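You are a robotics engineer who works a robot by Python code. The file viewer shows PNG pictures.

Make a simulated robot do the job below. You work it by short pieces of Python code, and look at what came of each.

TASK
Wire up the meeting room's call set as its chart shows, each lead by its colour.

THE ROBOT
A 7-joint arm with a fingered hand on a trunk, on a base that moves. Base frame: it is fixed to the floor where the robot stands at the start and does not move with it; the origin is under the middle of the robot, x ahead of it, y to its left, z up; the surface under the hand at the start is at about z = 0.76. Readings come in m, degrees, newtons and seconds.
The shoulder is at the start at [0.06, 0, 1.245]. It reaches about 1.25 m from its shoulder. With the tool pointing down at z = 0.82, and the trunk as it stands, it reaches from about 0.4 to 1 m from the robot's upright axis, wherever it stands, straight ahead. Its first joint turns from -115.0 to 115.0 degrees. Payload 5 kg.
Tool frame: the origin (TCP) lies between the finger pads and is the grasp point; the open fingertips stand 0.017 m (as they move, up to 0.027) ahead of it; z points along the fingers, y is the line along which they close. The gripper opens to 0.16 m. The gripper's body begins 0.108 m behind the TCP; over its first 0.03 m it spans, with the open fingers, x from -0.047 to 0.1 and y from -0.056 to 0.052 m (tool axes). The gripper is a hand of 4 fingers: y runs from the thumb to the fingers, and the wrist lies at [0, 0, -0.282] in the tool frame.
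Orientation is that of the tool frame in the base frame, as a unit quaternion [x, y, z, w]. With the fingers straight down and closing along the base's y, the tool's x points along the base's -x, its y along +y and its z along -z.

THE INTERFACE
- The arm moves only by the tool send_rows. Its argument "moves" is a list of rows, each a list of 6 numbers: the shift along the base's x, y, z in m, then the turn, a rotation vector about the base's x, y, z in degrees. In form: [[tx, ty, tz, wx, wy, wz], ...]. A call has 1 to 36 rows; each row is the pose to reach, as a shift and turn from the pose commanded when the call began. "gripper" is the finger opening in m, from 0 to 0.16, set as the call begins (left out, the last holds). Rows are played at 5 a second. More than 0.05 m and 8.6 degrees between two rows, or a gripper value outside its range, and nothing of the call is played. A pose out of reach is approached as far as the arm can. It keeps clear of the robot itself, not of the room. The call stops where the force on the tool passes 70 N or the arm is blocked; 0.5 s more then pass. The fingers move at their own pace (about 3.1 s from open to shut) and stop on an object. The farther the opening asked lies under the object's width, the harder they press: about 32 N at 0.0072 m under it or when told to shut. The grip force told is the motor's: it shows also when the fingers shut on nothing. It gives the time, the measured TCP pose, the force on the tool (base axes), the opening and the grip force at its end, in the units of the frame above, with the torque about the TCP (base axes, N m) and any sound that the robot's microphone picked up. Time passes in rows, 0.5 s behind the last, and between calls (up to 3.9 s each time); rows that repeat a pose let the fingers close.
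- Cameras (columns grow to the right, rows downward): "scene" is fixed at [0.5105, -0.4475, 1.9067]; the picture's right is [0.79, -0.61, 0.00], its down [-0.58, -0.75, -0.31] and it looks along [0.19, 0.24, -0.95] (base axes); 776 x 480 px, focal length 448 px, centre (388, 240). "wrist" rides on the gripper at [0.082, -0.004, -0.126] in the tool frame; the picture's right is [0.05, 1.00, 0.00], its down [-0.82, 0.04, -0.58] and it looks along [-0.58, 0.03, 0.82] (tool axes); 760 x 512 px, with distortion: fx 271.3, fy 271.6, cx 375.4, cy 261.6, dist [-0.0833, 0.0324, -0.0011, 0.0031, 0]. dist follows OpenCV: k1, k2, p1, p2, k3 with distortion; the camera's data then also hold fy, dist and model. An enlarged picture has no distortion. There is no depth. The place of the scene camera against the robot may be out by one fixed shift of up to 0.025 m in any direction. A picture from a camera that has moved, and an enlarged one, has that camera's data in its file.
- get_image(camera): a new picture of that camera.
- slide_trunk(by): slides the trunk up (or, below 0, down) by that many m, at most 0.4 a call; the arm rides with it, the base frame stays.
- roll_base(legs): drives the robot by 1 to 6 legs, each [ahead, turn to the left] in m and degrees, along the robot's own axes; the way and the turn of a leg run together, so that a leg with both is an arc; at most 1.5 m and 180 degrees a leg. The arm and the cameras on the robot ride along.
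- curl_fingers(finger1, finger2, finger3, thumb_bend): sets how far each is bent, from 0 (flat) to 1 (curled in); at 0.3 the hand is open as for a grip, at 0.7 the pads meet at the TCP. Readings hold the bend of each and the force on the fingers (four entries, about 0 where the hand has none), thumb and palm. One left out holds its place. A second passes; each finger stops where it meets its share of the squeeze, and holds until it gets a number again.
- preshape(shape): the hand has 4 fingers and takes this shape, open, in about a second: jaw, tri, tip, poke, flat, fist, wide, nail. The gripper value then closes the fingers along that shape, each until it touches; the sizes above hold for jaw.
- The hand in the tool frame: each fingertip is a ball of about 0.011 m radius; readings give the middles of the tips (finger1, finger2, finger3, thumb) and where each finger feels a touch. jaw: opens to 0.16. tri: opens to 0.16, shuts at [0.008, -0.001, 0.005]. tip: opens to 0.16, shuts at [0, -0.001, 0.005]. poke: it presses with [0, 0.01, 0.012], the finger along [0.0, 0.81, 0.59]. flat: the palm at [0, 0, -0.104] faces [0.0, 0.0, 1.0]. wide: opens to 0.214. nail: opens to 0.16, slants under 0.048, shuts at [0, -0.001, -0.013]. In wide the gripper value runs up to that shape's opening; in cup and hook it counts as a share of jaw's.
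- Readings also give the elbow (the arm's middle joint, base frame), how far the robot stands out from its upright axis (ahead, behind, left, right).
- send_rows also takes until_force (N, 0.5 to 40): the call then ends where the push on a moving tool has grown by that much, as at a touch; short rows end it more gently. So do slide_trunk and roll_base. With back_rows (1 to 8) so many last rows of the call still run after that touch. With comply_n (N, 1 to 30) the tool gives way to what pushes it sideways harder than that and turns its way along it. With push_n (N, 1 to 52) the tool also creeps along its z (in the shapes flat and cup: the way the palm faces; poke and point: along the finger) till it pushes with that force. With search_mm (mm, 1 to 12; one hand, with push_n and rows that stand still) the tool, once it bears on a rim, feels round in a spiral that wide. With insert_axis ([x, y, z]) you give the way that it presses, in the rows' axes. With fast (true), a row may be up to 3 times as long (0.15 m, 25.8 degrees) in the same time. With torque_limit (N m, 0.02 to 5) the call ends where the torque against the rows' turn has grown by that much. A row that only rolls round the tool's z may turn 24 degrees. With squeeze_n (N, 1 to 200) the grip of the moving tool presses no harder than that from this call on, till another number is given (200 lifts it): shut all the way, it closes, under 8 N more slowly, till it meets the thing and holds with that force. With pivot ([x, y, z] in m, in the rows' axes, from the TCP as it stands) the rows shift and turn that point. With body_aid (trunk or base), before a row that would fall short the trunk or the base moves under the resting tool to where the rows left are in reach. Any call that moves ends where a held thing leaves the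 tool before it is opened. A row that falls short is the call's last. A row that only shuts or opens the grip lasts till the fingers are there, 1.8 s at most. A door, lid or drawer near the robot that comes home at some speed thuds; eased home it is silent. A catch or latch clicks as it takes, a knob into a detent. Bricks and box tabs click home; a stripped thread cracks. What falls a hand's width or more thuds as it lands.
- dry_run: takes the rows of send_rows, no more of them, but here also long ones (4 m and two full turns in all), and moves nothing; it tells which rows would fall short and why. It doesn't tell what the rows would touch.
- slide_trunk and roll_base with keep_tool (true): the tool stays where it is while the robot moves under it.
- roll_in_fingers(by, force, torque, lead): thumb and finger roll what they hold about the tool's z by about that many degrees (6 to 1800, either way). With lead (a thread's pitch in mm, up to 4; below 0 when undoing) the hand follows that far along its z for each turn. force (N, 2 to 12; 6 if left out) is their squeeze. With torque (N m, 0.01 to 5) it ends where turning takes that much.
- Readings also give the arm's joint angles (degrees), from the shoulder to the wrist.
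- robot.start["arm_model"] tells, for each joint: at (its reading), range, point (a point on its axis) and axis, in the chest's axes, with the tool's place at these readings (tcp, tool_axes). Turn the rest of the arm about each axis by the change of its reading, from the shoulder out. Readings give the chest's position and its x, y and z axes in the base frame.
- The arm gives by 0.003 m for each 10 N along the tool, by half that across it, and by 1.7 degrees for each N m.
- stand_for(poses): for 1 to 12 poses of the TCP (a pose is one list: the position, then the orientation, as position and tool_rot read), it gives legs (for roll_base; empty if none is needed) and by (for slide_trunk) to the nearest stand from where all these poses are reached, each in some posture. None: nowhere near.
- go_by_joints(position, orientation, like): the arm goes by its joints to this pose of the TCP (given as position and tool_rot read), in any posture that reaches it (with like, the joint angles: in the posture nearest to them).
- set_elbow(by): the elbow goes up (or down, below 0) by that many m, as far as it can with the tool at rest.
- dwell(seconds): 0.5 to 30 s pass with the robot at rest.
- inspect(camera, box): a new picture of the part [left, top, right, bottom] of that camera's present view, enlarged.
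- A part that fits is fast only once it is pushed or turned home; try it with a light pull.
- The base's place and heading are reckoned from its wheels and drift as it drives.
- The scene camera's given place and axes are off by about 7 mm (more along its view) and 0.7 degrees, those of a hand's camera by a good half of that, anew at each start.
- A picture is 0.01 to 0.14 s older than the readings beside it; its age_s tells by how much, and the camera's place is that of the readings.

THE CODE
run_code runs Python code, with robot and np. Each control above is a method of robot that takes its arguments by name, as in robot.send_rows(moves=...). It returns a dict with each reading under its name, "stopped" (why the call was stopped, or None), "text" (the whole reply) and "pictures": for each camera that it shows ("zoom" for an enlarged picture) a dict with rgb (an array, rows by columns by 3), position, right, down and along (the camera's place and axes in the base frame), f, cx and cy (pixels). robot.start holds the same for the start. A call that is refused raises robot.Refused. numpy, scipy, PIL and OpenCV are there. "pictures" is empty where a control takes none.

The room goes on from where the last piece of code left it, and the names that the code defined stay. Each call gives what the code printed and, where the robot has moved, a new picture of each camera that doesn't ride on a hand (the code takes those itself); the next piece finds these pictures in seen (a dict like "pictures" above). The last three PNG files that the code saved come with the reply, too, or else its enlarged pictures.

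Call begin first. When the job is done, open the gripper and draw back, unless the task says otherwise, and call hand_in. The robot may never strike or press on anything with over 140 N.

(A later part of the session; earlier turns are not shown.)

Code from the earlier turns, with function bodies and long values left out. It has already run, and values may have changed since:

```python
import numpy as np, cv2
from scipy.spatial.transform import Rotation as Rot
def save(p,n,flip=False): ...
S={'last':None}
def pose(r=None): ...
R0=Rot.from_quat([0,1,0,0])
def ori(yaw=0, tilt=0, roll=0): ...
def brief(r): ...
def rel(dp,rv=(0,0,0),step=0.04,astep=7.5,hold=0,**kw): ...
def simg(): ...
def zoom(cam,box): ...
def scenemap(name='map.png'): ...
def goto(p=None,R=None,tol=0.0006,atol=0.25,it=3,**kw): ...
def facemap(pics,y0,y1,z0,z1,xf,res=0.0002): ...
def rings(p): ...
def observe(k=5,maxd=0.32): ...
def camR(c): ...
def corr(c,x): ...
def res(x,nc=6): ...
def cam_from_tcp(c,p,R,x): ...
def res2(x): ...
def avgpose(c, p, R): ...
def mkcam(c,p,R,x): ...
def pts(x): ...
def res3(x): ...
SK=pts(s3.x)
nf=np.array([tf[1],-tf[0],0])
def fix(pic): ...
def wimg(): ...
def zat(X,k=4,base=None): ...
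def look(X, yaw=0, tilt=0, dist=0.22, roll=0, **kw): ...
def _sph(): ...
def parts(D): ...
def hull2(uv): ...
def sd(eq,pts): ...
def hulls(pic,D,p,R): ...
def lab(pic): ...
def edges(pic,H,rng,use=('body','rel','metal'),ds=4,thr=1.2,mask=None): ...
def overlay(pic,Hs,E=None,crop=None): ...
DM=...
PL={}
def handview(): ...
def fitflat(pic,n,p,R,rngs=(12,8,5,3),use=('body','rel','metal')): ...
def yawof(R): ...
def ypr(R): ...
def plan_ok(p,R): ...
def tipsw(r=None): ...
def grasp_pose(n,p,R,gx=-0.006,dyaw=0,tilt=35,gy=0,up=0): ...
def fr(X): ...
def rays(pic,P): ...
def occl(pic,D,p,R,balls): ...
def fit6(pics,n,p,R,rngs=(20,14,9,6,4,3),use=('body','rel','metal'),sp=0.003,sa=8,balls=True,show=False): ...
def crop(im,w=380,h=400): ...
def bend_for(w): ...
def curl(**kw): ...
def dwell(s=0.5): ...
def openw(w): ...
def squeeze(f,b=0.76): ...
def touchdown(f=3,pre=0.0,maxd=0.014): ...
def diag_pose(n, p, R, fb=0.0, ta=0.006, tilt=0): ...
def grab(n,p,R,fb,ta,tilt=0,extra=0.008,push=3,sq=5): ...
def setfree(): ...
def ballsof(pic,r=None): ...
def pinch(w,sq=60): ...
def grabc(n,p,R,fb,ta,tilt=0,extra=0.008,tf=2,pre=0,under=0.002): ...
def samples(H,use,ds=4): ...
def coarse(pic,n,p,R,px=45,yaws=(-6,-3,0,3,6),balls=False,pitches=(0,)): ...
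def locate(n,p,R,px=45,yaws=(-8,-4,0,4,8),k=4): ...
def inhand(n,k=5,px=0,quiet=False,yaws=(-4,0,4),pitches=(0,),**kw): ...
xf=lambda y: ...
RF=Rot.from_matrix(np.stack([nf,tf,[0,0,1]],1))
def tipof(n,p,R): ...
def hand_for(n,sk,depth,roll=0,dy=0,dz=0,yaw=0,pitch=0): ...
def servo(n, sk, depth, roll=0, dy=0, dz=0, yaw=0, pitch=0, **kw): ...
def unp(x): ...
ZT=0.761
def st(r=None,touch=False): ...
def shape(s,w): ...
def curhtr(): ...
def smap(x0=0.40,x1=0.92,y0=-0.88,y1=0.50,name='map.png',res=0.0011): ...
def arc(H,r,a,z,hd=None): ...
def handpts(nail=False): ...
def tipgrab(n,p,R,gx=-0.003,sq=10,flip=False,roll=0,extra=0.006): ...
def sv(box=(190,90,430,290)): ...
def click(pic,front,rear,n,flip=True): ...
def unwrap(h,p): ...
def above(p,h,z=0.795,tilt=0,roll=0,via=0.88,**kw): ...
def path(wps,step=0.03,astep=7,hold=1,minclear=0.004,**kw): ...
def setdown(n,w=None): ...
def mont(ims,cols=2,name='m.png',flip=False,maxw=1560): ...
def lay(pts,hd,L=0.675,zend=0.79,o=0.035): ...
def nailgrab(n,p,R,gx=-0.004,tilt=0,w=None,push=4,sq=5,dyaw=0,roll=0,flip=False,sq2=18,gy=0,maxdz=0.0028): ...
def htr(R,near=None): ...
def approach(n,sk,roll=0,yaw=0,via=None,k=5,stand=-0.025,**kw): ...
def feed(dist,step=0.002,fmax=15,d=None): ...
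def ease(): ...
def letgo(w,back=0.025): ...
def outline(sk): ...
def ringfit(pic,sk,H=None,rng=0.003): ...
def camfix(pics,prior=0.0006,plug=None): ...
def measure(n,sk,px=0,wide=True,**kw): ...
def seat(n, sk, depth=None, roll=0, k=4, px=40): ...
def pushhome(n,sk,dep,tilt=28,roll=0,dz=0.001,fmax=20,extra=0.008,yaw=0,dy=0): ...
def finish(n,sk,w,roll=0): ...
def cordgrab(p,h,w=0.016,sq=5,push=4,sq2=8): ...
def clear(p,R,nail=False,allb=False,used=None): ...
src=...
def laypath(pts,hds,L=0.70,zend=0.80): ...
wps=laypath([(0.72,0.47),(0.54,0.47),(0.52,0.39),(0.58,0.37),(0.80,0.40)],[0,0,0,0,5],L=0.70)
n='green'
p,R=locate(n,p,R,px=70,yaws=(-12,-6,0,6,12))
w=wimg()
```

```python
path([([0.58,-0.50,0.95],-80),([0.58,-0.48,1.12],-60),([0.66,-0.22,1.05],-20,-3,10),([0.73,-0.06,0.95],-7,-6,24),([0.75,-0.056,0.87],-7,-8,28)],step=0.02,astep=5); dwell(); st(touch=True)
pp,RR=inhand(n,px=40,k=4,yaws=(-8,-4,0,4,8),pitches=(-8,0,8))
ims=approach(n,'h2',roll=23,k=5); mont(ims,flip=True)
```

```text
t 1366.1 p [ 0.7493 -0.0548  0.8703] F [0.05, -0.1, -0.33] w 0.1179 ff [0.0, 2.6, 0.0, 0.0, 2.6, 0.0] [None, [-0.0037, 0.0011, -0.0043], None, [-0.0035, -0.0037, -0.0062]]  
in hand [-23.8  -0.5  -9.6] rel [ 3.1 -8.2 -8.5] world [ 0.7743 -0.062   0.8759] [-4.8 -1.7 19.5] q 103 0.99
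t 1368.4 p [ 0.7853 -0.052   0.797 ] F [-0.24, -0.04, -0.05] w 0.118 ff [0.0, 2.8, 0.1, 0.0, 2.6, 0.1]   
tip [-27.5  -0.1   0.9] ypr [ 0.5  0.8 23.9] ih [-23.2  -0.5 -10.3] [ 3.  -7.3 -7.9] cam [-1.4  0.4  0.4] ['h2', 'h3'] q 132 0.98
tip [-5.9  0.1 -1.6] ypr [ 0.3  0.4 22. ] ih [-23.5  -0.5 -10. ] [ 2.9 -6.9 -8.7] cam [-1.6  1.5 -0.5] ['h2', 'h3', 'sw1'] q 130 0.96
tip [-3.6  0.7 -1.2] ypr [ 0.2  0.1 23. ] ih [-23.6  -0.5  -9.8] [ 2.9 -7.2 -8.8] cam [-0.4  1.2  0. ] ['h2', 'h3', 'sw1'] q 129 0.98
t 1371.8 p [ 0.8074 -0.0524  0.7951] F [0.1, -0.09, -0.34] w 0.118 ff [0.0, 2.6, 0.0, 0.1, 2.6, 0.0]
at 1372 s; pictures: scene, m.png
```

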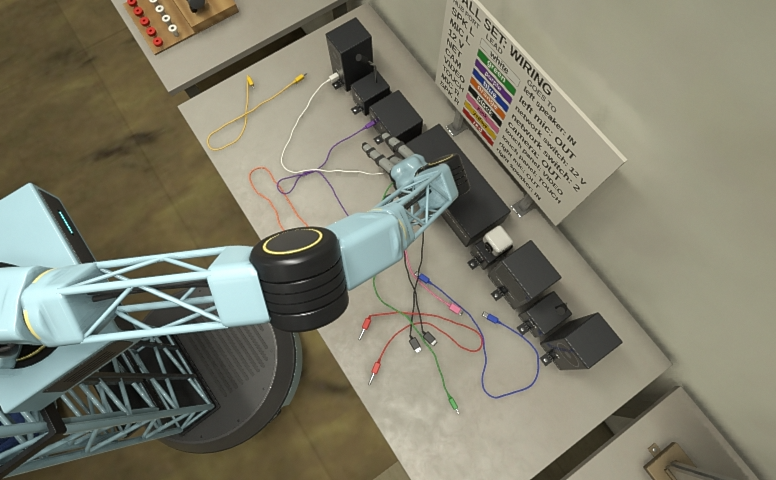

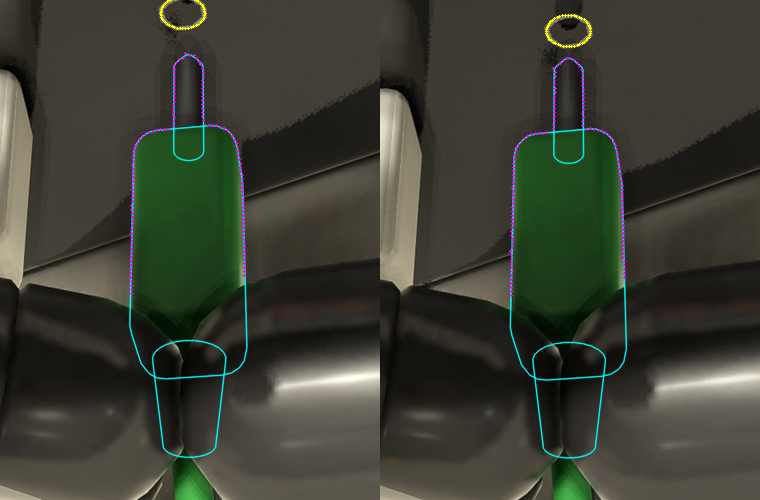

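```python
servo(n,'h2',-0.002,23,dz=0.0004,dy=-0.0002); dwell(); measure(n,'h2',k=5); im1=crop(S['ov'][0],380,500)
ok=feed(0.007,step=0.001,fmax=2.0); measure(n,'h2',k=5); mont([im1,crop(S['ov'][0],380,500)],flip=True)
```

```text
tip [-2.3 -0.8  0.1] ypr [-0.2  0.2 23.4] ih [-23.2  -0.5 -10.2] [ 2.9 -7.1 -8.4] cam [-0.5  0.8 -0.2] ['h2', 'h3', 'sw1'] q 130 0.96
1.0:-0.1(0.0,-0.2) | 2.0:0.1(-0.2,-0.4) | 3.0:0.1(-0.1,-0.0) | 4.0:0.1(-0.3,0.0) | 5.0:0.8(0.0,0.2) | 6.0:1.9(-0.1,-0.3) | 7.0:3.1(-0.2,-0.2)
t 1379.2 p [ 0.8148 -0.0543  0.7973] F [-3.14, -0.04, -0.18] w 0.1178 ff [0.0, 3.5, 0.0, 0.0, 3.4, 0.1]   
tip [ 3.3 -2.1  3.4] ypr [-4.1 -7.2 22.6] ih [-23.4  -0.3  -8.6] [  3.5 -15.5  -9.5] cam [-0.5  1.2 -0.1] ['h2', 'h3', 'sw1'] q 131 0.95
at 1379 s; pictures: scene, m.png
```

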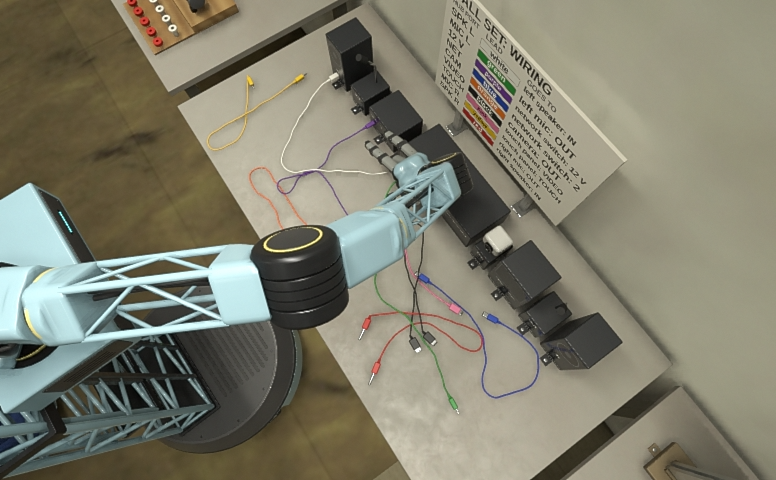

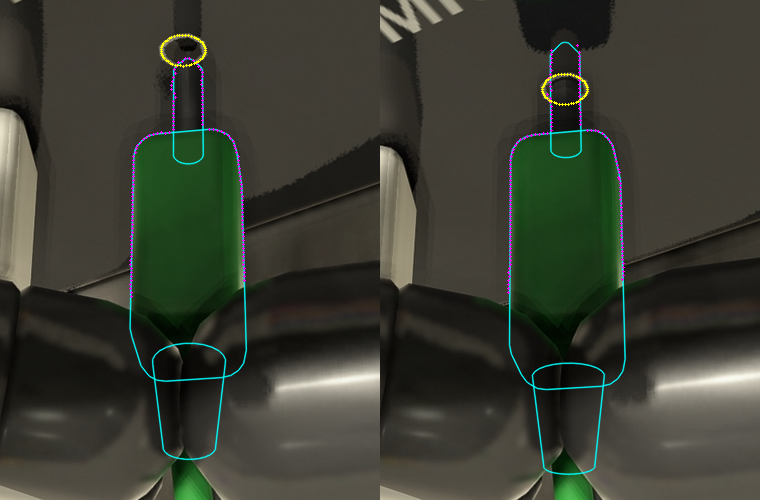

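```python
def bright(im,g=2.2):
    return (255*np.clip(im/255.0*g,0,1)**0.8).astype(np.uint8)
z=zat(SK['h2']-nf*0.006,6); z2=zat(SK['h2']-nf*0.002,14)
mont([bright(crop(z['rgb'],500,500)),bright(crop(z2['rgb'],500,500))],flip=True)
```

```text
at 1379 s; pictures: m.png
```

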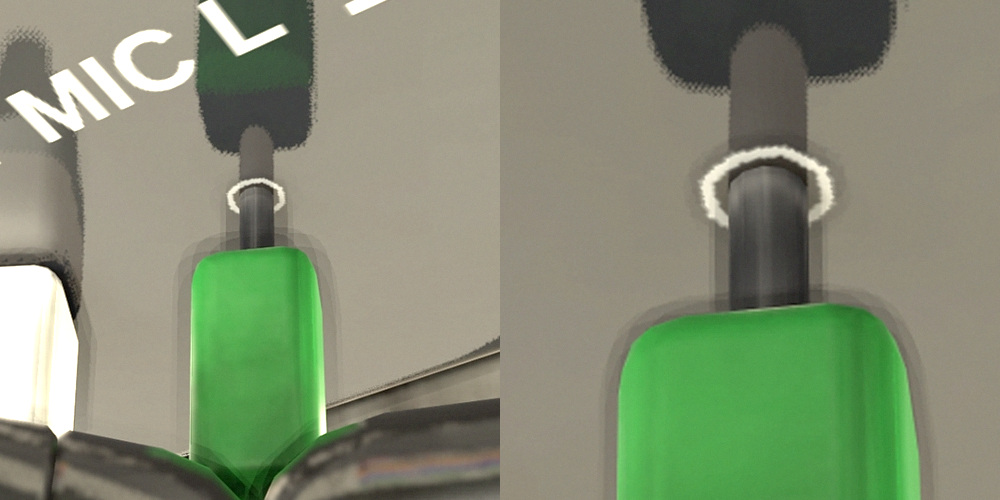

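```python
ok=feed(0.017,step=0.0015,fmax=14); print(ok)
z=zat(SK['h2']-nf*0.015,5); mont([bright(crop(z['rgb'],500,500),1.6)],flip=True)
```

```text
1.5:4.8(-0.3,-0.1) | 3.0:3.0(-0.3,-0.2) | 4.5:4.0(0.0,0.1) | 6.0:5.8(-0.1,0.7) | 7.5:7.0(-0.5,0.5) | 9.0:9.2(-0.5,0.6) | 10.5:10.7(-1.3,1.3) | 12.0:9.2(-0.7,1.8) snap
t 1388.2 p [ 0.8276 -0.055   0.7976] F [-9.27, -0.2, 1.75] w 0.1243 ff [0.0, 7.2, 0.0, 0.0, 5.8, 0.0]   snap
True
at 1388 s; pictures: scene, m.png
```

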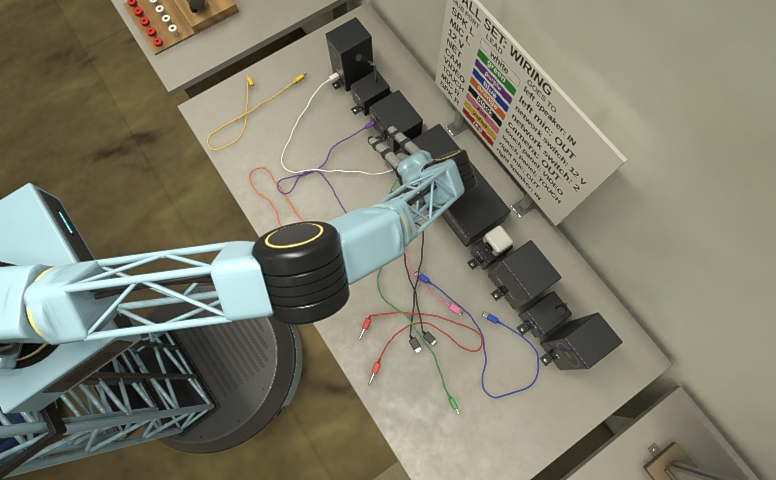

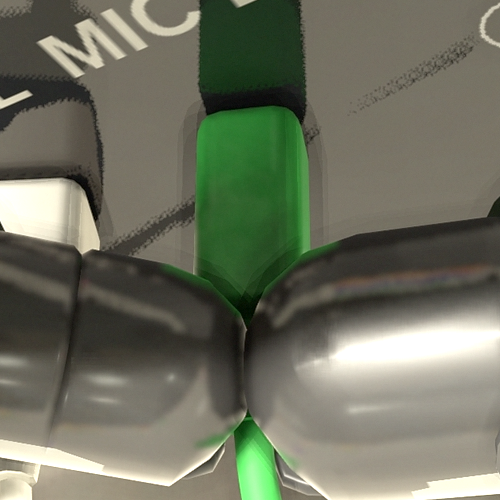

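```python
finish(n,'h2',0.014); st(touch=True)
path([([0.76,-0.06,0.87],-3.3,10,0)],step=0.015); dwell()
z=zat(SK['h2']-nf*0.015,4); im=crop(z['rgb'],600,500)
path([([0.62,-0.30,0.98],-40,0,0),([0.55,-0.62,0.90],-100,0,0)],step=0.035,gripper=0.018); dwell()
w=wimg(); mont([im,w['rgb']],flip=True)
```

```text
1.5:9.1(-0.3,1.5) | 3.0:11.5(-1.1,2.0)
t 1390.4 p [ 0.8281 -0.0546  0.7967] F [-11.56, -0.41, 2.01] w 0.1256 ff [0.1, 7.9, 0.1, 0.1, 5.9, 0.1]   
t 1394.2 p [ 0.825  -0.0547  0.7964] F [0.92, 0.34, 0.31] w 0.1252 ff [0.0, 2.3, 0.1, 0.1, 1.9, 0.1]   
t 1396.2 p [ 0.8248 -0.0548  0.7963] F [0.38, -0.1, 0.34] w 0.0133 ff [0.0, 0.0, 0.0, 0.0, 0.0, 0.0]   
t 1398.7 p [ 0.7995 -0.0643  0.8342] F [0.2, 0.0, -0.1] w 0.0133 ff [0.0, 0.0, 0.0, 0.0, 0.0, 0.0] None
at 1407 s; pictures: scene, m.png
```

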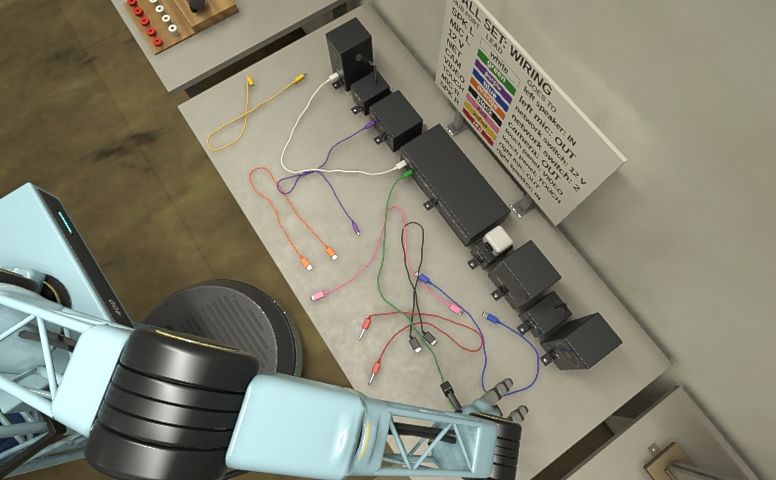

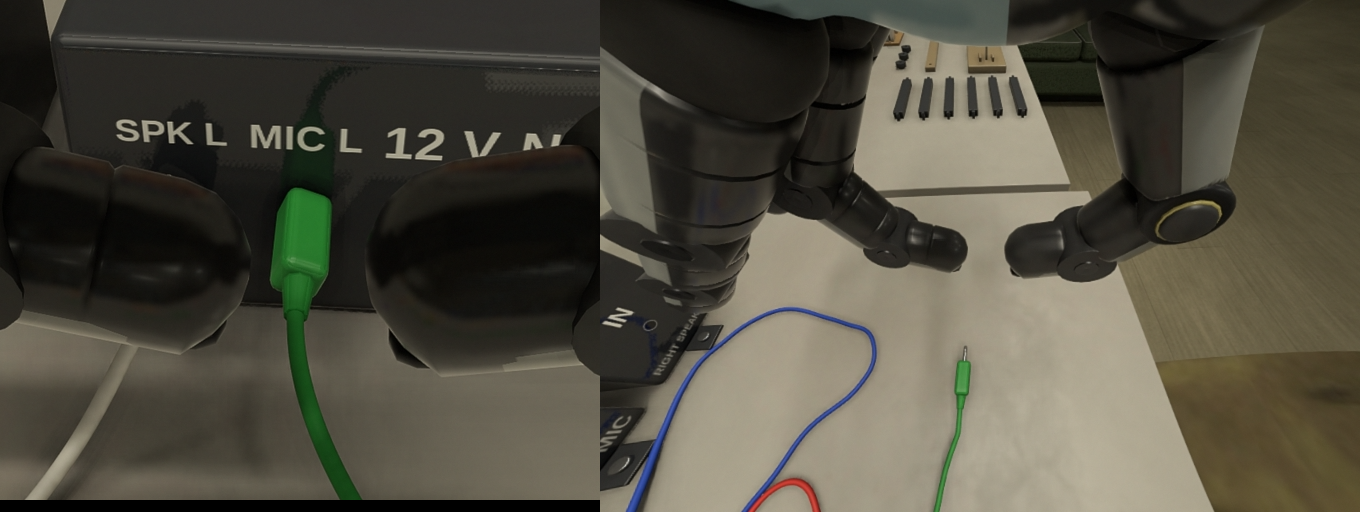

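```python
p,R=click(w,(364,362),(362,394),n); print(p,yawof(R))
above(p,yawof(R),z=0.80); p,R=locate(n,p,R,px=60,yaws=(-12,-6,0,6,12)); lov=crop(S['lov'],500,500)
nailgrab(n,p,R,gx=-0.0215,w=0.016,sq2=0,push=5,roll=2,dyaw=9)
rel([0,0,0.02],step=0.01,hold=1); dwell(); pp,RR=inhand(n,px=40,k=5,yaws=(-4,0,4,8,12),pitches=(-8,0,8)); st(touch=True)
mont([lov,crop(S['ov'][0],500,500)],flip=True)
for ro in (14,20,26):
    t,Rh=hand_for(n,'micL',DM[n]['ml'],ro); print(ro,t,np.round(htr(Rh),1),clear(t,Rh,True,True))
```

```text
[ 0.572  -0.5876  0.7669] -97.95397015260956
located [ 0.5728 -0.5883  0.7669] -99.5
t 1416.0 p [ 0.5786 -0.5668  0.7596] F [0.6, 0.2, 1.0] w 0.0162 ff [0.1, 0.0, 0.1, 0.0, 0.6, 0.0] [None, None, None, [-0.0001, -0.0211, -0.0019]] STOP stopped in row 20: the force on the tool changed by as much  
touch dz -0.0001
t 1418.7 p [ 0.581  -0.567   0.7598] F [2.96, -0.28, 5.81] w 0.0 ff [2.1, 3.4, 2.8, 0.0, 3.6, 0.1] [[0.0299, 0.108, 0.0065], [-0.0019, 0.0009, -0.009], [-0.0299, 0.1093, 0.0072], [-0.0025, -0.0053, -0.009]]  
t 1420.7 p [ 0.5778 -0.5661  0.7697] F [-0.01, 0.07, -0.01] w 0.1202 ff [0.1, 3.0, 0.0, 0.0, 3.2, 0.1] [None, [-0.0018, 0.0014, -0.0077], None, [-0.0017, -0.0041, -0.0093]]  
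in hand [-23.4  -0.6  -6. ] rel [ 2.1  3.1 -4.7] world [ 0.5771 -0.5906  0.7959] [-88.    3.2  -3. ] q 104 0.99
t 1422.2 p [ 0.5783 -0.5674  0.7897] F [-0.3, 0.33, 0.31] w 0.1211 ff [0.1, 3.0, 0.0, 0.1, 3.1, 0.0] [None, [-0.0024, 0.0, -0.008], None, [-0.0015, -0.0049, -0.0088]]  
14 [0.8423 0.2133 0.7945] [-5.5  2.4 18.8] [(-0.0128, 'palm', 'micLh'), (-0.0083, 'f3', 'spkL'), (0.0066, 'th', 'plug sw12'), (0.0248, 'th', 'micL')]
20 [0.8423 0.214  0.7949] [-5.6  2.1 24.8] [(-0.0128, 'palm', 'micLh'), (-0.0083, 'f3', 'spkL'), (-0.0, 'th', 'plug sw12'), (0.0248, 'th', 'micL')]
26 [0.8424 0.2146 0.7954] [-5.8  1.9 30.8] [(-0.0088, 'th', 'plug sw12'), (-0.0083, 'f3', 'spkL'), (-0.004, 'palm', 'micLh'), (0.0219, 'palm', 'sw')]
at 1422 s; pictures: scene, m.png
```

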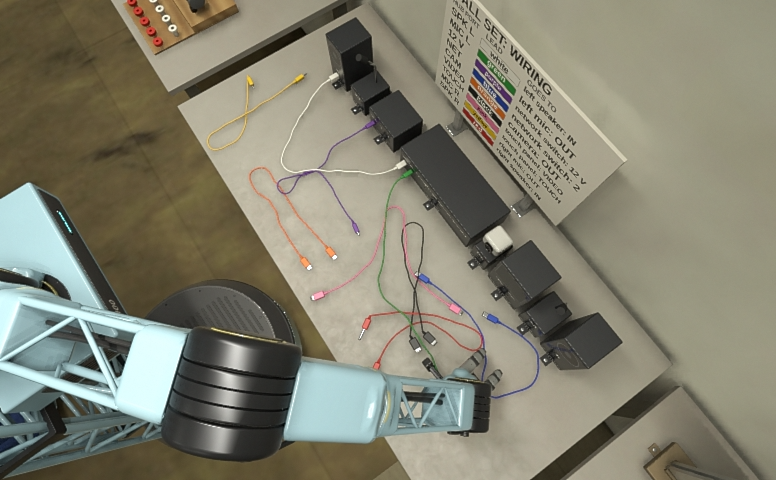

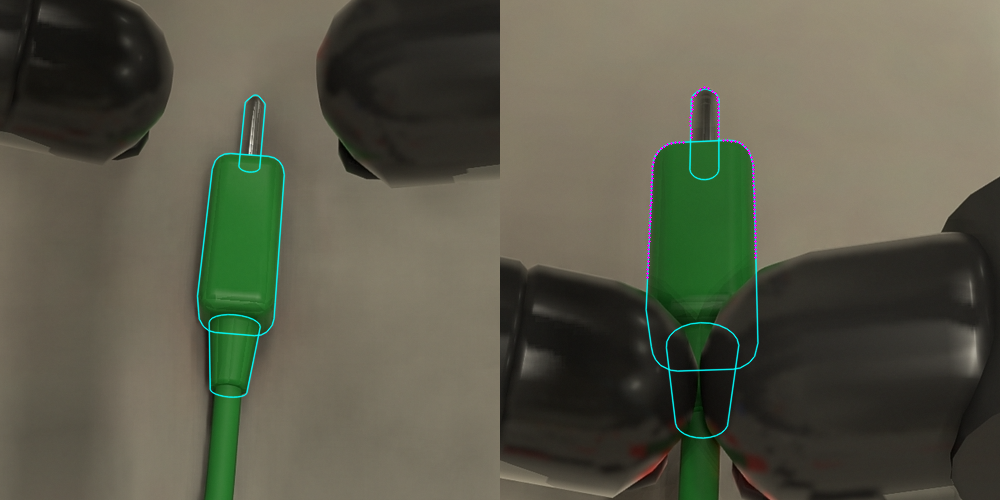

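```python
for dep in (0.006,DM[n]['ml']):
  for ya,pi,ro in ((3,3,8),(4,4,8),(5,5,8),(6,7,8),(8,8,6)):
    t,Rh=hand_for(n,'micL',dep,ro,yaw=ya,pitch=pi); print(round(dep,3),ya,pi,ro,np.round(htr(Rh),1),clear(t,Rh,True,True))
path([([0.58,-0.55,0.95],-80),([0.60,-0.42,1.15],-50),([0.62,-0.15,1.25],-10),([0.60,0.12,1.10],0),([0.66,0.20,0.90],0,5,10)],step=0.02,astep=5); dwell(); st(touch=True)
pp,RR=inhand(n,px=40,k=5,yaws=(-4,0,4),pitches=(-8,0,8))
w=wimg(); save(w['rgb'][::-1,::-1],'w.png')
```

```text
0.006 3 3 8 [-3.2 -0.4 12.7] [(-0.0107, 'palm', 'micLh'), (0.0037, 'f3', 'spkL'), (0.0143, 'th', 'plug sw12'), (0.0177, 'f3', 'plug spkL')]
0.006 4 4 8 [-2.4 -1.5 12.7] [(-0.0135, 'palm', 'micLh'), (0.0036, 'f3', 'spkL'), (0.0134, 'th', 'plug sw12'), (0.0179, 'f3', 'plug spkL')]
0.006 5 5 8 [-1.6 -2.5 12.6] [(-0.015, 'palm', 'micLh'), (0.0033, 'f3', 'spkL'), (0.0127, 'th', 'plug sw12'), (0.0181, 'f3', 'plug spkL')]
0.006 6 7 8 [-1.1 -4.5 12.5] [(-0.0192, 'wrist', 'micLh'), (0.0017, 'f3', 'spkL'), (0.0126, 'th', 'plug sw12'), (0.0185, 'f3', 'plug spkL')]
0.006 8 8 6 [ 1.  -5.4 10.4] [(-0.0255, 'wrist', 'micLh'), (0.0029, 'f3', 'spkL'), (0.0133, 'th', 'plug sw12'), (0.0147, 'f3', 'plug spkL')]
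0.014 3 3 8 [-3.2 -0.4 12.7] [(-0.0156, 'wrist', 'micLh'), (-0.0044, 'f3', 'spkL'), (0.0102, 'th', 'plug sw12'), (0.0177, 'f3', 'plug spkL')]
0.014 4 4 8 [-2.4 -1.5 12.7] [(-0.018, 'wrist', 'micLh'), (-0.0045, 'f3', 'spkL'), (0.0097, 'th', 'plug sw12'), (0.0179, 'f3', 'plug spkL')]
0.014 5 5 8 [-1.6 -2.5 12.6] [(-0.0202, 'wrist', 'micLh'), (-0.0045, 'f3', 'spkL'), (0.0094, 'th', 'plug sw12'), (0.0181, 'f3', 'plug spkL')]
0.014 6 7 8 [-1.1 -4.5 12.5] [(-0.0243, 'wrist', 'micLh'), (-0.006, 'f3', 'spkL'), (0.01, 'th', 'plug sw12'), (0.0163, 'th', 'sw')]
0.014 8 8 6 [ 1.  -5.4 10.4] [(-0.0306, 'wrist', 'micLh'), (-0.0052, 'f3', 'spkL'), (0.0118, 'th', 'plug sw12'), (0.0125, 'th', 'sw')]
t 1438.7 p [0.6594 0.2015 0.8998] F [0.09, 0.26, 0.72] w 0.1211 ff [0.0, 2.2, 0.0, 0.1, 1.7, 0.0] [None, [-0.0033, -0.0004, -0.0063], None, [-0.0027, -0.0047, -0.007]]  
in hand [-27.9  -0.3 -12.9] rel [ 2.6 12.8 -5.8] world [0.6861 0.1984 0.9152] [3.9 6.9 4. ] q 77 0.9
at 1439 s; pictures: scene, w.png
```

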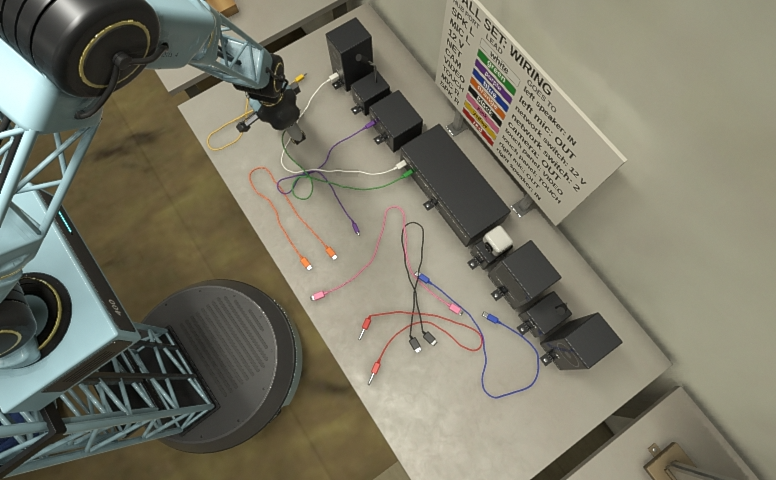

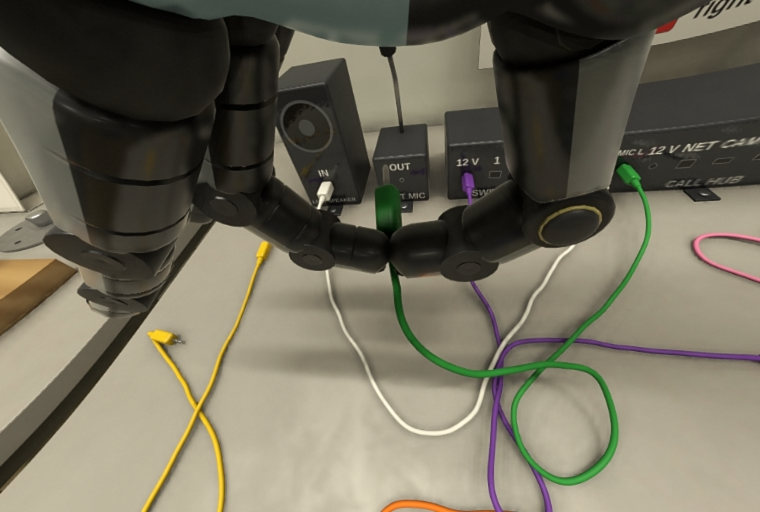

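```python
path([([0.70,0.235,0.82],0,0,5)],step=0.015,astep=5); dwell(); st(touch=True)
S['ih']=(np.array([-0.0235,-0.0005,-0.010]),R0.inv()*Rot.from_euler('ZYX',[2.5,-10,-5],degrees=True))
pp,RR=inhand(n,px=40,k=5,yaws=(-4,0,4),pitches=(-16,-8,0,8))
mont([bright(crop(S['ov'][0],500,512),1.4)],flip=True)
```

```text
t 1441.1 p [0.7003 0.2334 0.8185] F [0.37, 0.02, -0.01] w 0.1211 ff [0.0, 2.3, 0.0, 0.1, 1.7, 0.1] [None, [-0.002, 0.0002, -0.0065], None, [-0.0035, -0.0048, -0.0059]]  
in hand [-26.5   1.9 -12.3] rel [  4.5 -26.1  -3.8] world [0.7277 0.2344 0.8316] [  1.9 -26.5   1.6] q 123 0.52
at 1441 s; pictures: scene
```

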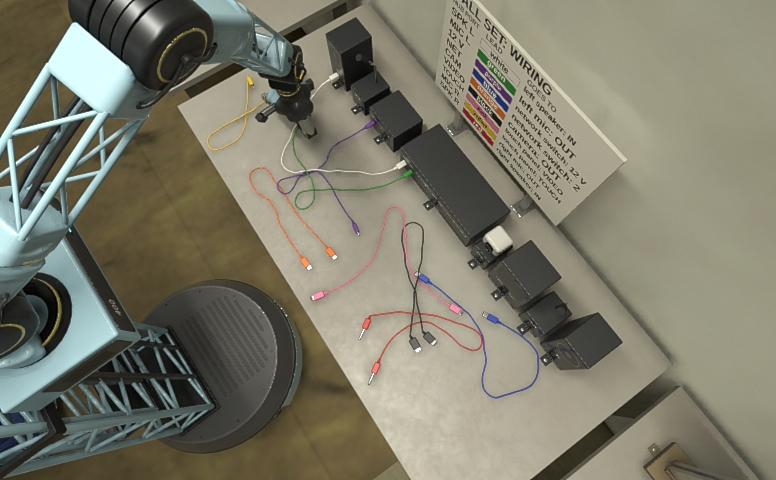

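View /workdir/runs/start0/m.png

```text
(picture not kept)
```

```python
def crop(im,w=380,h=400):
    H,W=im.shape[:2]; h=min(h,H); w=min(w,W); return im[(H-h)//2:(H+h)//2,(W-w)//2:(W+w)//2]
w=wimg(); z=zat(w['tcp']+w['R'].apply([-0.022,0,-0.012]),4,w); s=zoom('scene',[270,90,350,150])
mont([bright(crop(S['ov'][0],500,500),1.4)[::-1,::-1],bright(crop(z['rgb'],400,500),1.4)[::-1,::-1],s['rgb']],flip=False)
```

```text
at 1441 s; pictures: m.png
```

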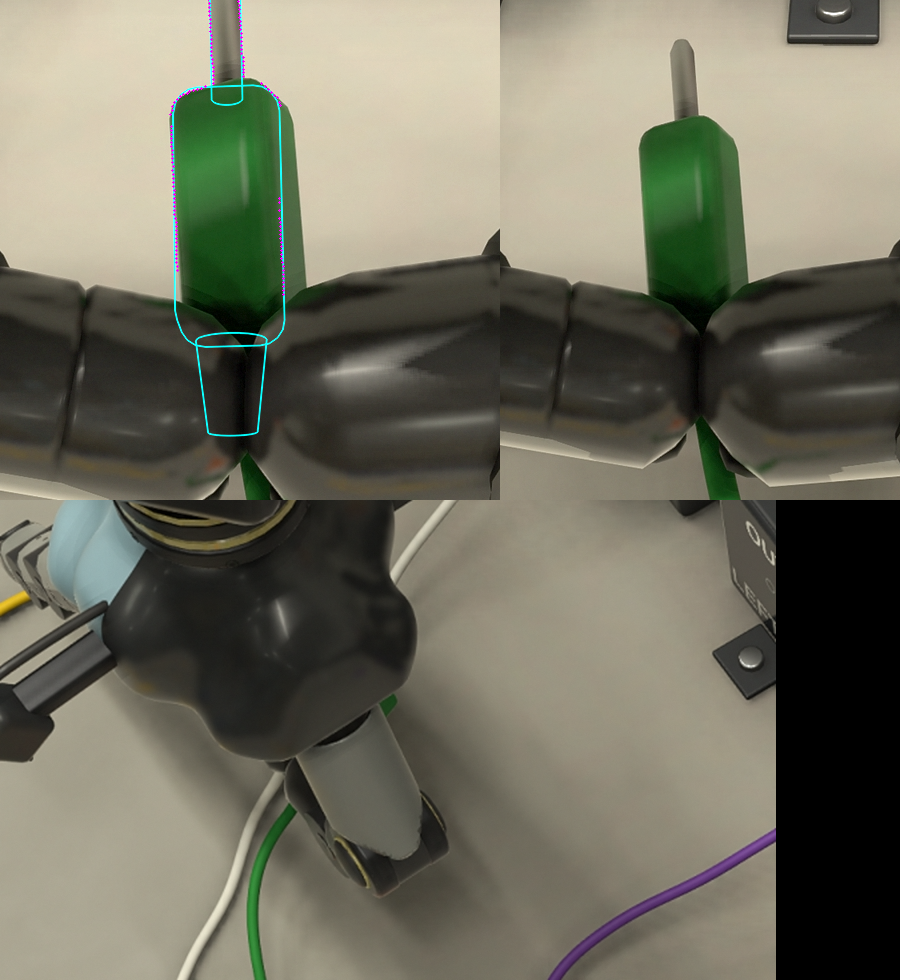

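```python
path([([0.735,0.218,0.80],-3,0,3),([0.735,0.218,0.768],-3,0,3)],step=0.008,astep=3); touchdown(2.0,maxd=0.014); st()
rel([0,0,0.0005],gripper=0.02,squeeze_n=20,hold=3); rel([0,0,0.04],step=0.01,hold=1); dwell()
w=wimg(); z=zat(np.array([0.755,0.218,0.767]),3,w); mont([z['rgb'],w['rgb']],flip=True)
```

```text
t 1446.6 p [0.7348 0.2198 0.7599] F [-0.5, -0.2, 0.9] w 0.1207 ff [0.0, 3.0, 0.0, 0.0, 2.4, 0.0]  STOP stopped in row 12: the force on the tool changed by as much
at 1450 s; pictures: scene, m.png
```

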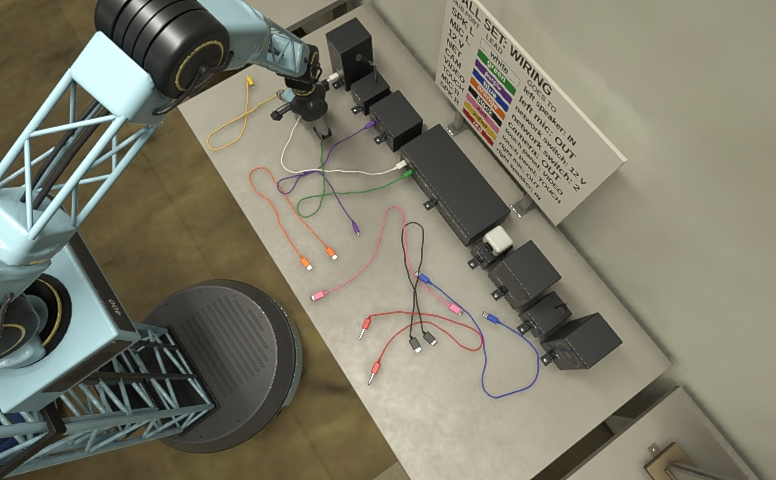

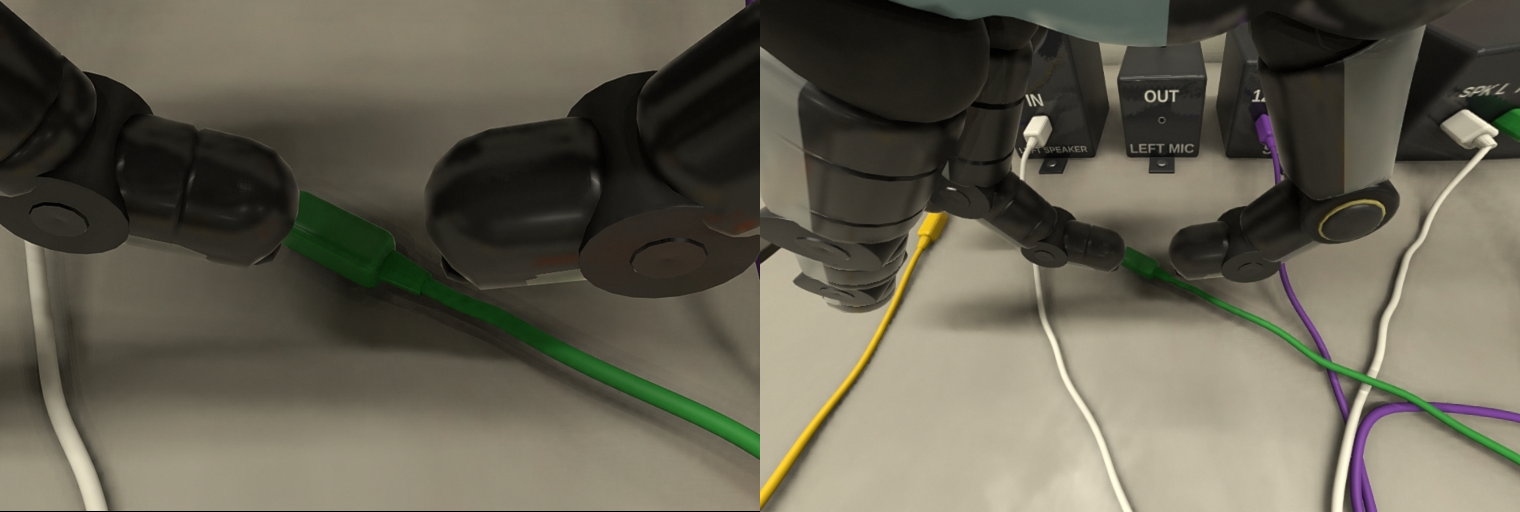

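```python
p,R=click(z,(285,212),(385,262),n); print(p,yawof(R))
above(p,yawof(R),z=0.80,via=0.81); p,R=locate(n,p,R,px=60,yaws=(-12,-6,0,6,12)); lov=crop(S['lov'],500,500)
w=wimg(); mont([bright(lov,1.4),w['rgb']],flip=True)
```

```text
[0.7577 0.2277 0.7669] 58.59906824889545
located [0.759  0.227  0.7669] 58.4
at 1453 s; pictures: scene, m.png
```

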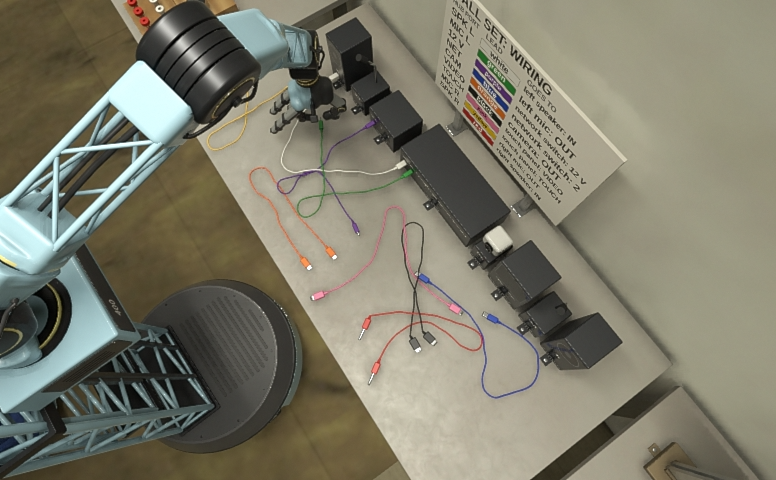

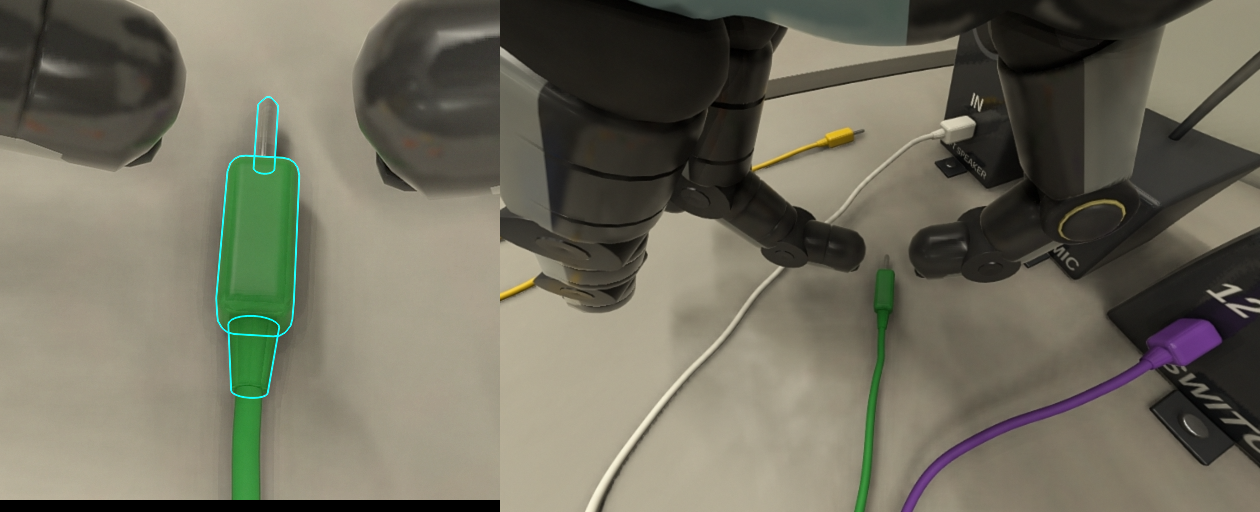

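```python
nailgrab(n,p,R,gx=-0.006,tilt=20,roll=5,dyaw=11,push=6,w=0.021)
rel([0,0,0.02],step=0.01,hold=1); dwell(); pp,RR=inhand(n,px=40,k=5,yaws=(-4,0,4,8,12),pitches=(-8,0,8)); st(touch=True)
mont([bright(crop(S['ov'][0],500,500),1.3)],flip=True)
for dep in (0.006,DM[n]['ml']):
  for ya,ro in ((0,8),(3,8),(3,14)):
    t,Rh=hand_for(n,'micL',dep,ro,yaw=ya); print(round(dep,3),ya,ro,np.round(htr(Rh),1),clear(t,Rh,True,True))
```

```text
t 1460.0 p [0.7543 0.2271 0.7617] F [-0.2, -0.3, 1.4] w 0.0215 ff [0.1, 0.0, 0.0, 0.1, 1.2, 0.0] [None, None, None, [0.0078, -0.0238, -0.0027]] STOP stopped in row 20: the force on the tool changed by as much  
touch dz -0.0018
t 1462.7 p [0.7544 0.2277 0.7619] F [-1.54, -0.49, 6.35] w 0.0079 ff [0.8, 4.4, 0.0, 0.0, 6.1, 0.1] [[0.0339, 0.115, 0.0022], [0.001, 0.0051, -0.011], None, [-0.0002, -0.0113, -0.0065]]  
t 1465.9 p [0.7547 0.2283 0.7721] F [-0.04, -0.02, 1.13] w 0.127 ff [0.0, 15.0, 0.0, 0.0, 15.5, 0.0] [None, [0.0013, 0.0047, -0.0096], None, [-0.0002, -0.0067, -0.0098]]  
in hand [-3.2 -1.6 -3.9] rel [-3.2 19.7 -2.1] world [0.7568 0.2282 0.7952] [66.4  0.   4. ] q 80 0.99
t 1467.2 p [0.7546 0.2271 0.7909] F [0.23, -0.03, 0.14] w 0.1291 ff [0.1, 15.0, 0.0, 0.0, 15.5, 0.0] [None, [0.0008, 0.0058, -0.0097], None, [-0.0004, -0.0068, -0.0097]]  
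0.006 0 8 [-0.2 20.2  9. ] [(-0.0045, 'f3', 'spkL'), (0.0126, 'th', 'plug sw12'), (0.0127, 'palm', 'micLh'), (0.0143, 'th', 'micL')]
0.006 3 8 [ 2.8 20.2  9. ] [(0.002, 'f3', 'spkL'), (0.0105, 'th', 'plug sw12'), (0.0121, 'palm', 'micLh'), (0.0131, 'th', 'micL')]
0.006 3 14 [ 2.8 20.5 15. ] [(0.0017, 'f3', 'spkL'), (0.0049, 'th', 'plug sw12'), (0.0128, 'palm', 'micLh'), (0.0132, 'th', 'micL')]
0.014 0 8 [-0.2 20.2  9. ] [(-0.0115, 'f3', 'spkL'), (0.0047, 'palm', 'micLh'), (0.0062, 'th', 'micL'), (0.0103, 'th', 'sw')]
0.014 3 8 [ 2.8 20.2  9. ] [(-0.0062, 'f3', 'spkL'), (0.0042, 'palm', 'micLh'), (0.005, 'th', 'micL'), (0.0073, 'th', 'sw')]
0.014 3 14 [ 2.8 20.5 15. ] [(-0.0064, 'f3', 'spkL'), (0.0042, 'th', 'plug sw12'), (0.0046, 'palm', 'micLh'), (0.0051, 'th', 'micL')]
at 1467 s; pictures: scene, m.png
```

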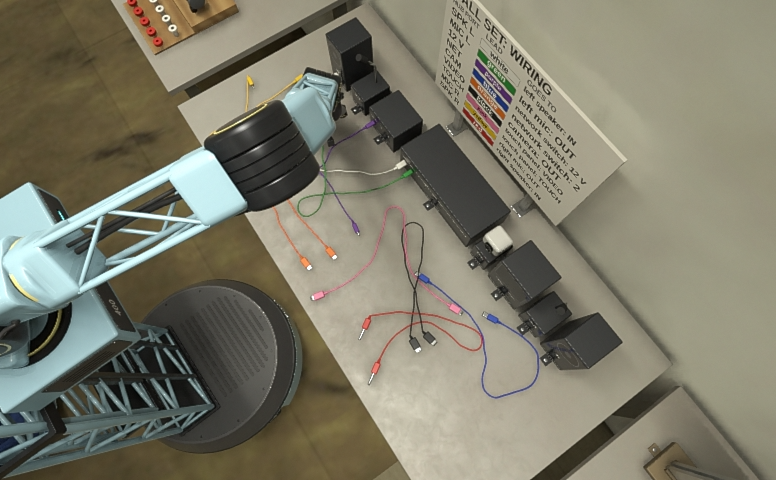

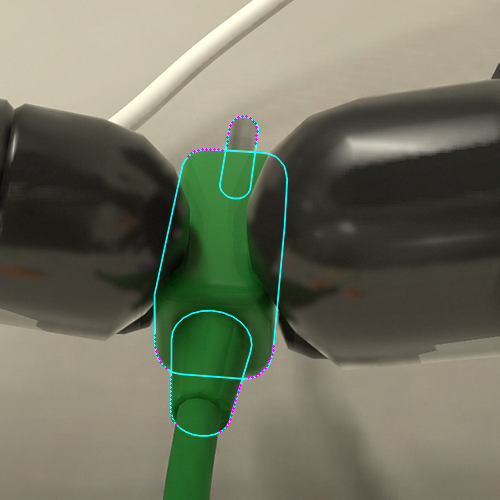

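```python
path([([0.76,0.22,0.83],40,20,6),([0.78,0.21,0.83],4,20,9)],step=0.015,astep=5); dwell()
ims=approach(n,'micL',roll=8,yaw=4,k=5); mont([bright(i,1.6) for i in ims],flip=True)
print(clear(*pose(),True,True))
```

```text
t 1472.9 p [0.8258 0.211  0.7959] F [-0.29, -0.15, 0.24] w 0.1291 ff [0.1, 14.5, 0.1, 0.0, 15.1, 0.0]   
tip [-24.4  -0.6  -1.1] ypr [ 3.6 -0.1 11.2] ih [-2.7 -1.9 -4.4] [-3.6 19.5  0.6] cam [-0.3  0.3 -0.7] ['micL'] q 82 0.85
tip [-8.2  0.3  0.4] ypr [4.6 0.1 5.4] ih [-2.2 -1.6 -4.9] [-2.7 19.9 -1.6] cam [-0.2 -0.4 -0.8] ['micL'] q 89 0.97
tip [-3.2  0.1  0.1] ypr [4.2 0.2 7.1] ih [-2.1 -1.6 -5.2] [-2.6 20.2 -2.3] cam [-0.3  0.2 -0.5] ['micL'] q 83 1.0
t 1475.8 p [0.8476 0.2096 0.7968] F [-0.13, 0.39, -0.13] w 0.1291 ff [0.0, 14.6, 0.0, 0.0, 15.0, 0.0]   
[(0.0106, 'f3', 'spkL'), (0.0128, 'th', 'plug sw12'), (0.0193, 'f3', 'plug spkL'), (0.0195, 'palm', 'micLh')]
at 1476 s; pictures: scene, m.png
```

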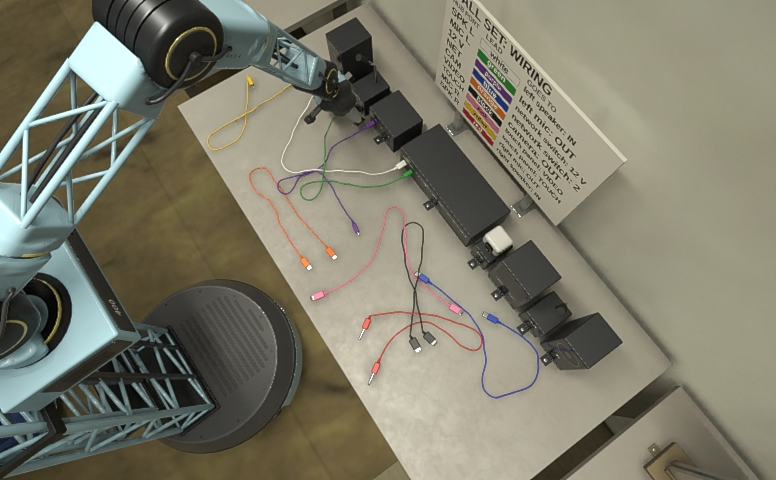

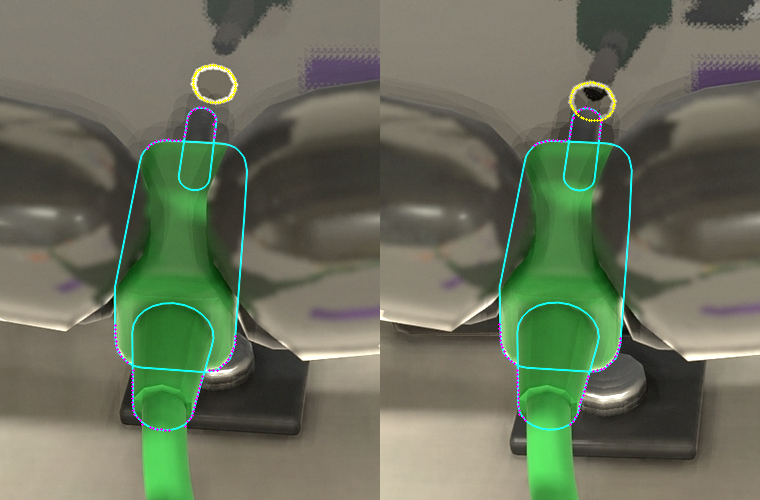

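```python
dv=Rot.from_euler('z',2,degrees=True).apply(nf)
ok=feed(0.009,step=0.0015,fmax=7,d=dv); print(clear(*pose(),True,True)); st(touch=True)
z=zat(SK['micL']-nf*0.01,6); mont([bright(crop(z['rgb'],500,500),1.6)],flip=True)
```

```text
1.5:0.1(-0.1,-0.4) | 3.0:-0.1(-0.1,-0.3) | 4.5:0.4(-0.6,-0.5) | 6.0:1.5(-0.8,0.1) | 7.5:2.8(-0.7,-0.5) | 9.0:3.7(-1.3,-0.1)
t 1482.3 p [0.8546 0.2094 0.7972] F [-3.73, -1.07, -0.1] w 0.1291 ff [0.0, 14.8, 0.0, 0.0, 16.1, 0.0]   
[(0.0036, 'f3', 'spkL'), (0.0114, 'th', 'plug sw12'), (0.0126, 'palm', 'micLh'), (0.0133, 'th', 'micL')]
t 1482.3 p [0.8546 0.2094 0.7972] F [-3.73, -1.07, -0.1] w 0.1291 ff [0.0, 14.8, 0.0, 0.0, 16.1, 0.0] [None, [0.0013, 0.0047, -0.009], None, [-0.001, -0.0081, -0.0089]]
at 1482 s; pictures: scene, m.png
```

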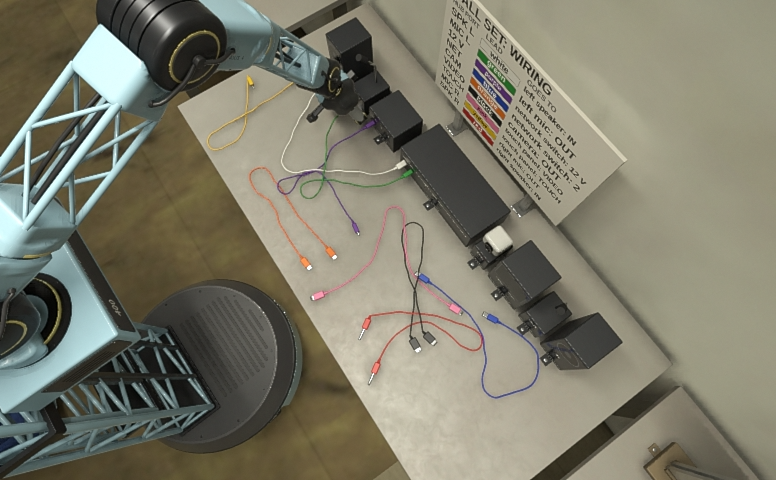

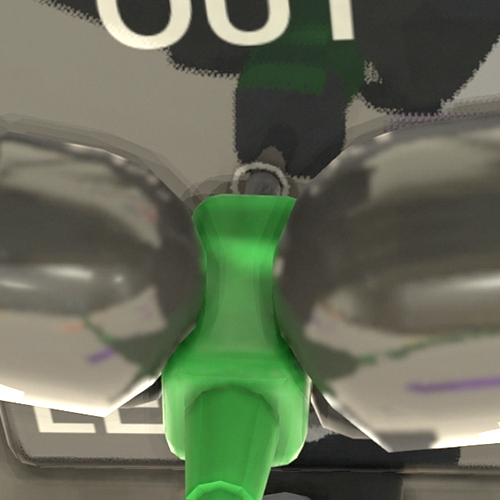

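```python
src='''
def feed2(dist,step=0.0015,fmax=15,minc=0.0025,nail=True,maxturn=6,bad=('f3',)):
    tot=0; turn=0; log=[]; snap=False
    while tot<dist-1e-6:
        p,R=pose(); dy=0
        while True:
            cs=clear(p+nf*step,Rot.from_euler('z',dy,degrees=True)*R,nail,True)
            c3=min([c[0] for c in cs if c[1] in bad]+[1])
            if c3>=minc or turn+dy>=maxturn: break
            dy+=0.25
        if cs[0][0]<0.0003: print('no room',cs); break
        F=RF.inv().apply(S['last']['mean force'] if 'mean force' in S['last'] else [0,0,0])
        lat=RF.apply([0,np.clip(F[1]*0.00012,-0.0003,0.0003),0])
        r=rel(nf*step+lat,(0,0,dy),step=0.001,hold=3); tot+=step; turn+=dy
        F=RF.inv().apply(r['mean force']); log.append('%.1f/%.1f:%.1f(%.1f,%.1f)%s'%(tot*1000,turn,-F[0],F[1],F[2],' '+r['heard'] if r.get('heard') else ''))
        if r.get('heard'): snap=True
        ff=r['finger forces']
        if r['stopped'] or snap or -F[0]>fmax or np.hypot(F[1],F[2])>8 or max(ff[0],ff[2],ff[5])>0.8: break
    print(' | '.join(log)); st(touch=True); print(clear(*pose(),nail,True)); S['fed']=tot; return snap
'''
open('h33.py','w').write(src); exec(src)
ok=feed2(0.015)
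z=zat(SK['micL']-nf*0.01,6); mont([bright(crop(z['rgb'],500,500),1.6)],flip=True)
```

```text
1.5/0.2:3.3(-0.5,0.4) | 3.0/2.0:5.2(0.3,0.4) | 4.5/2.2:9.4(-0.6,0.9) | 6.0/2.2:11.2(-1.8,2.0) | 7.5/2.2:13.9(-0.1,1.5) | 9.0/2.2:15.3(-1.4,2.5)
t 1488.9 p [0.86   0.209  0.7968] F [-15.39, -0.49, 2.48] w 0.129 ff [0.0, 18.5, 0.1, 0.0, 18.0, 0.1] [None, [0.0025, 0.0051, -0.0087], None, [-0.0024, -0.0069, -0.0074]]  
[(0.0028, 'f3', 'spkL'), (0.0063, 'palm', 'micLh'), (0.0064, 'th', 'micL'), (0.008, 'th', 'sw')]
at 1489 s; pictures: scene, m.png
```

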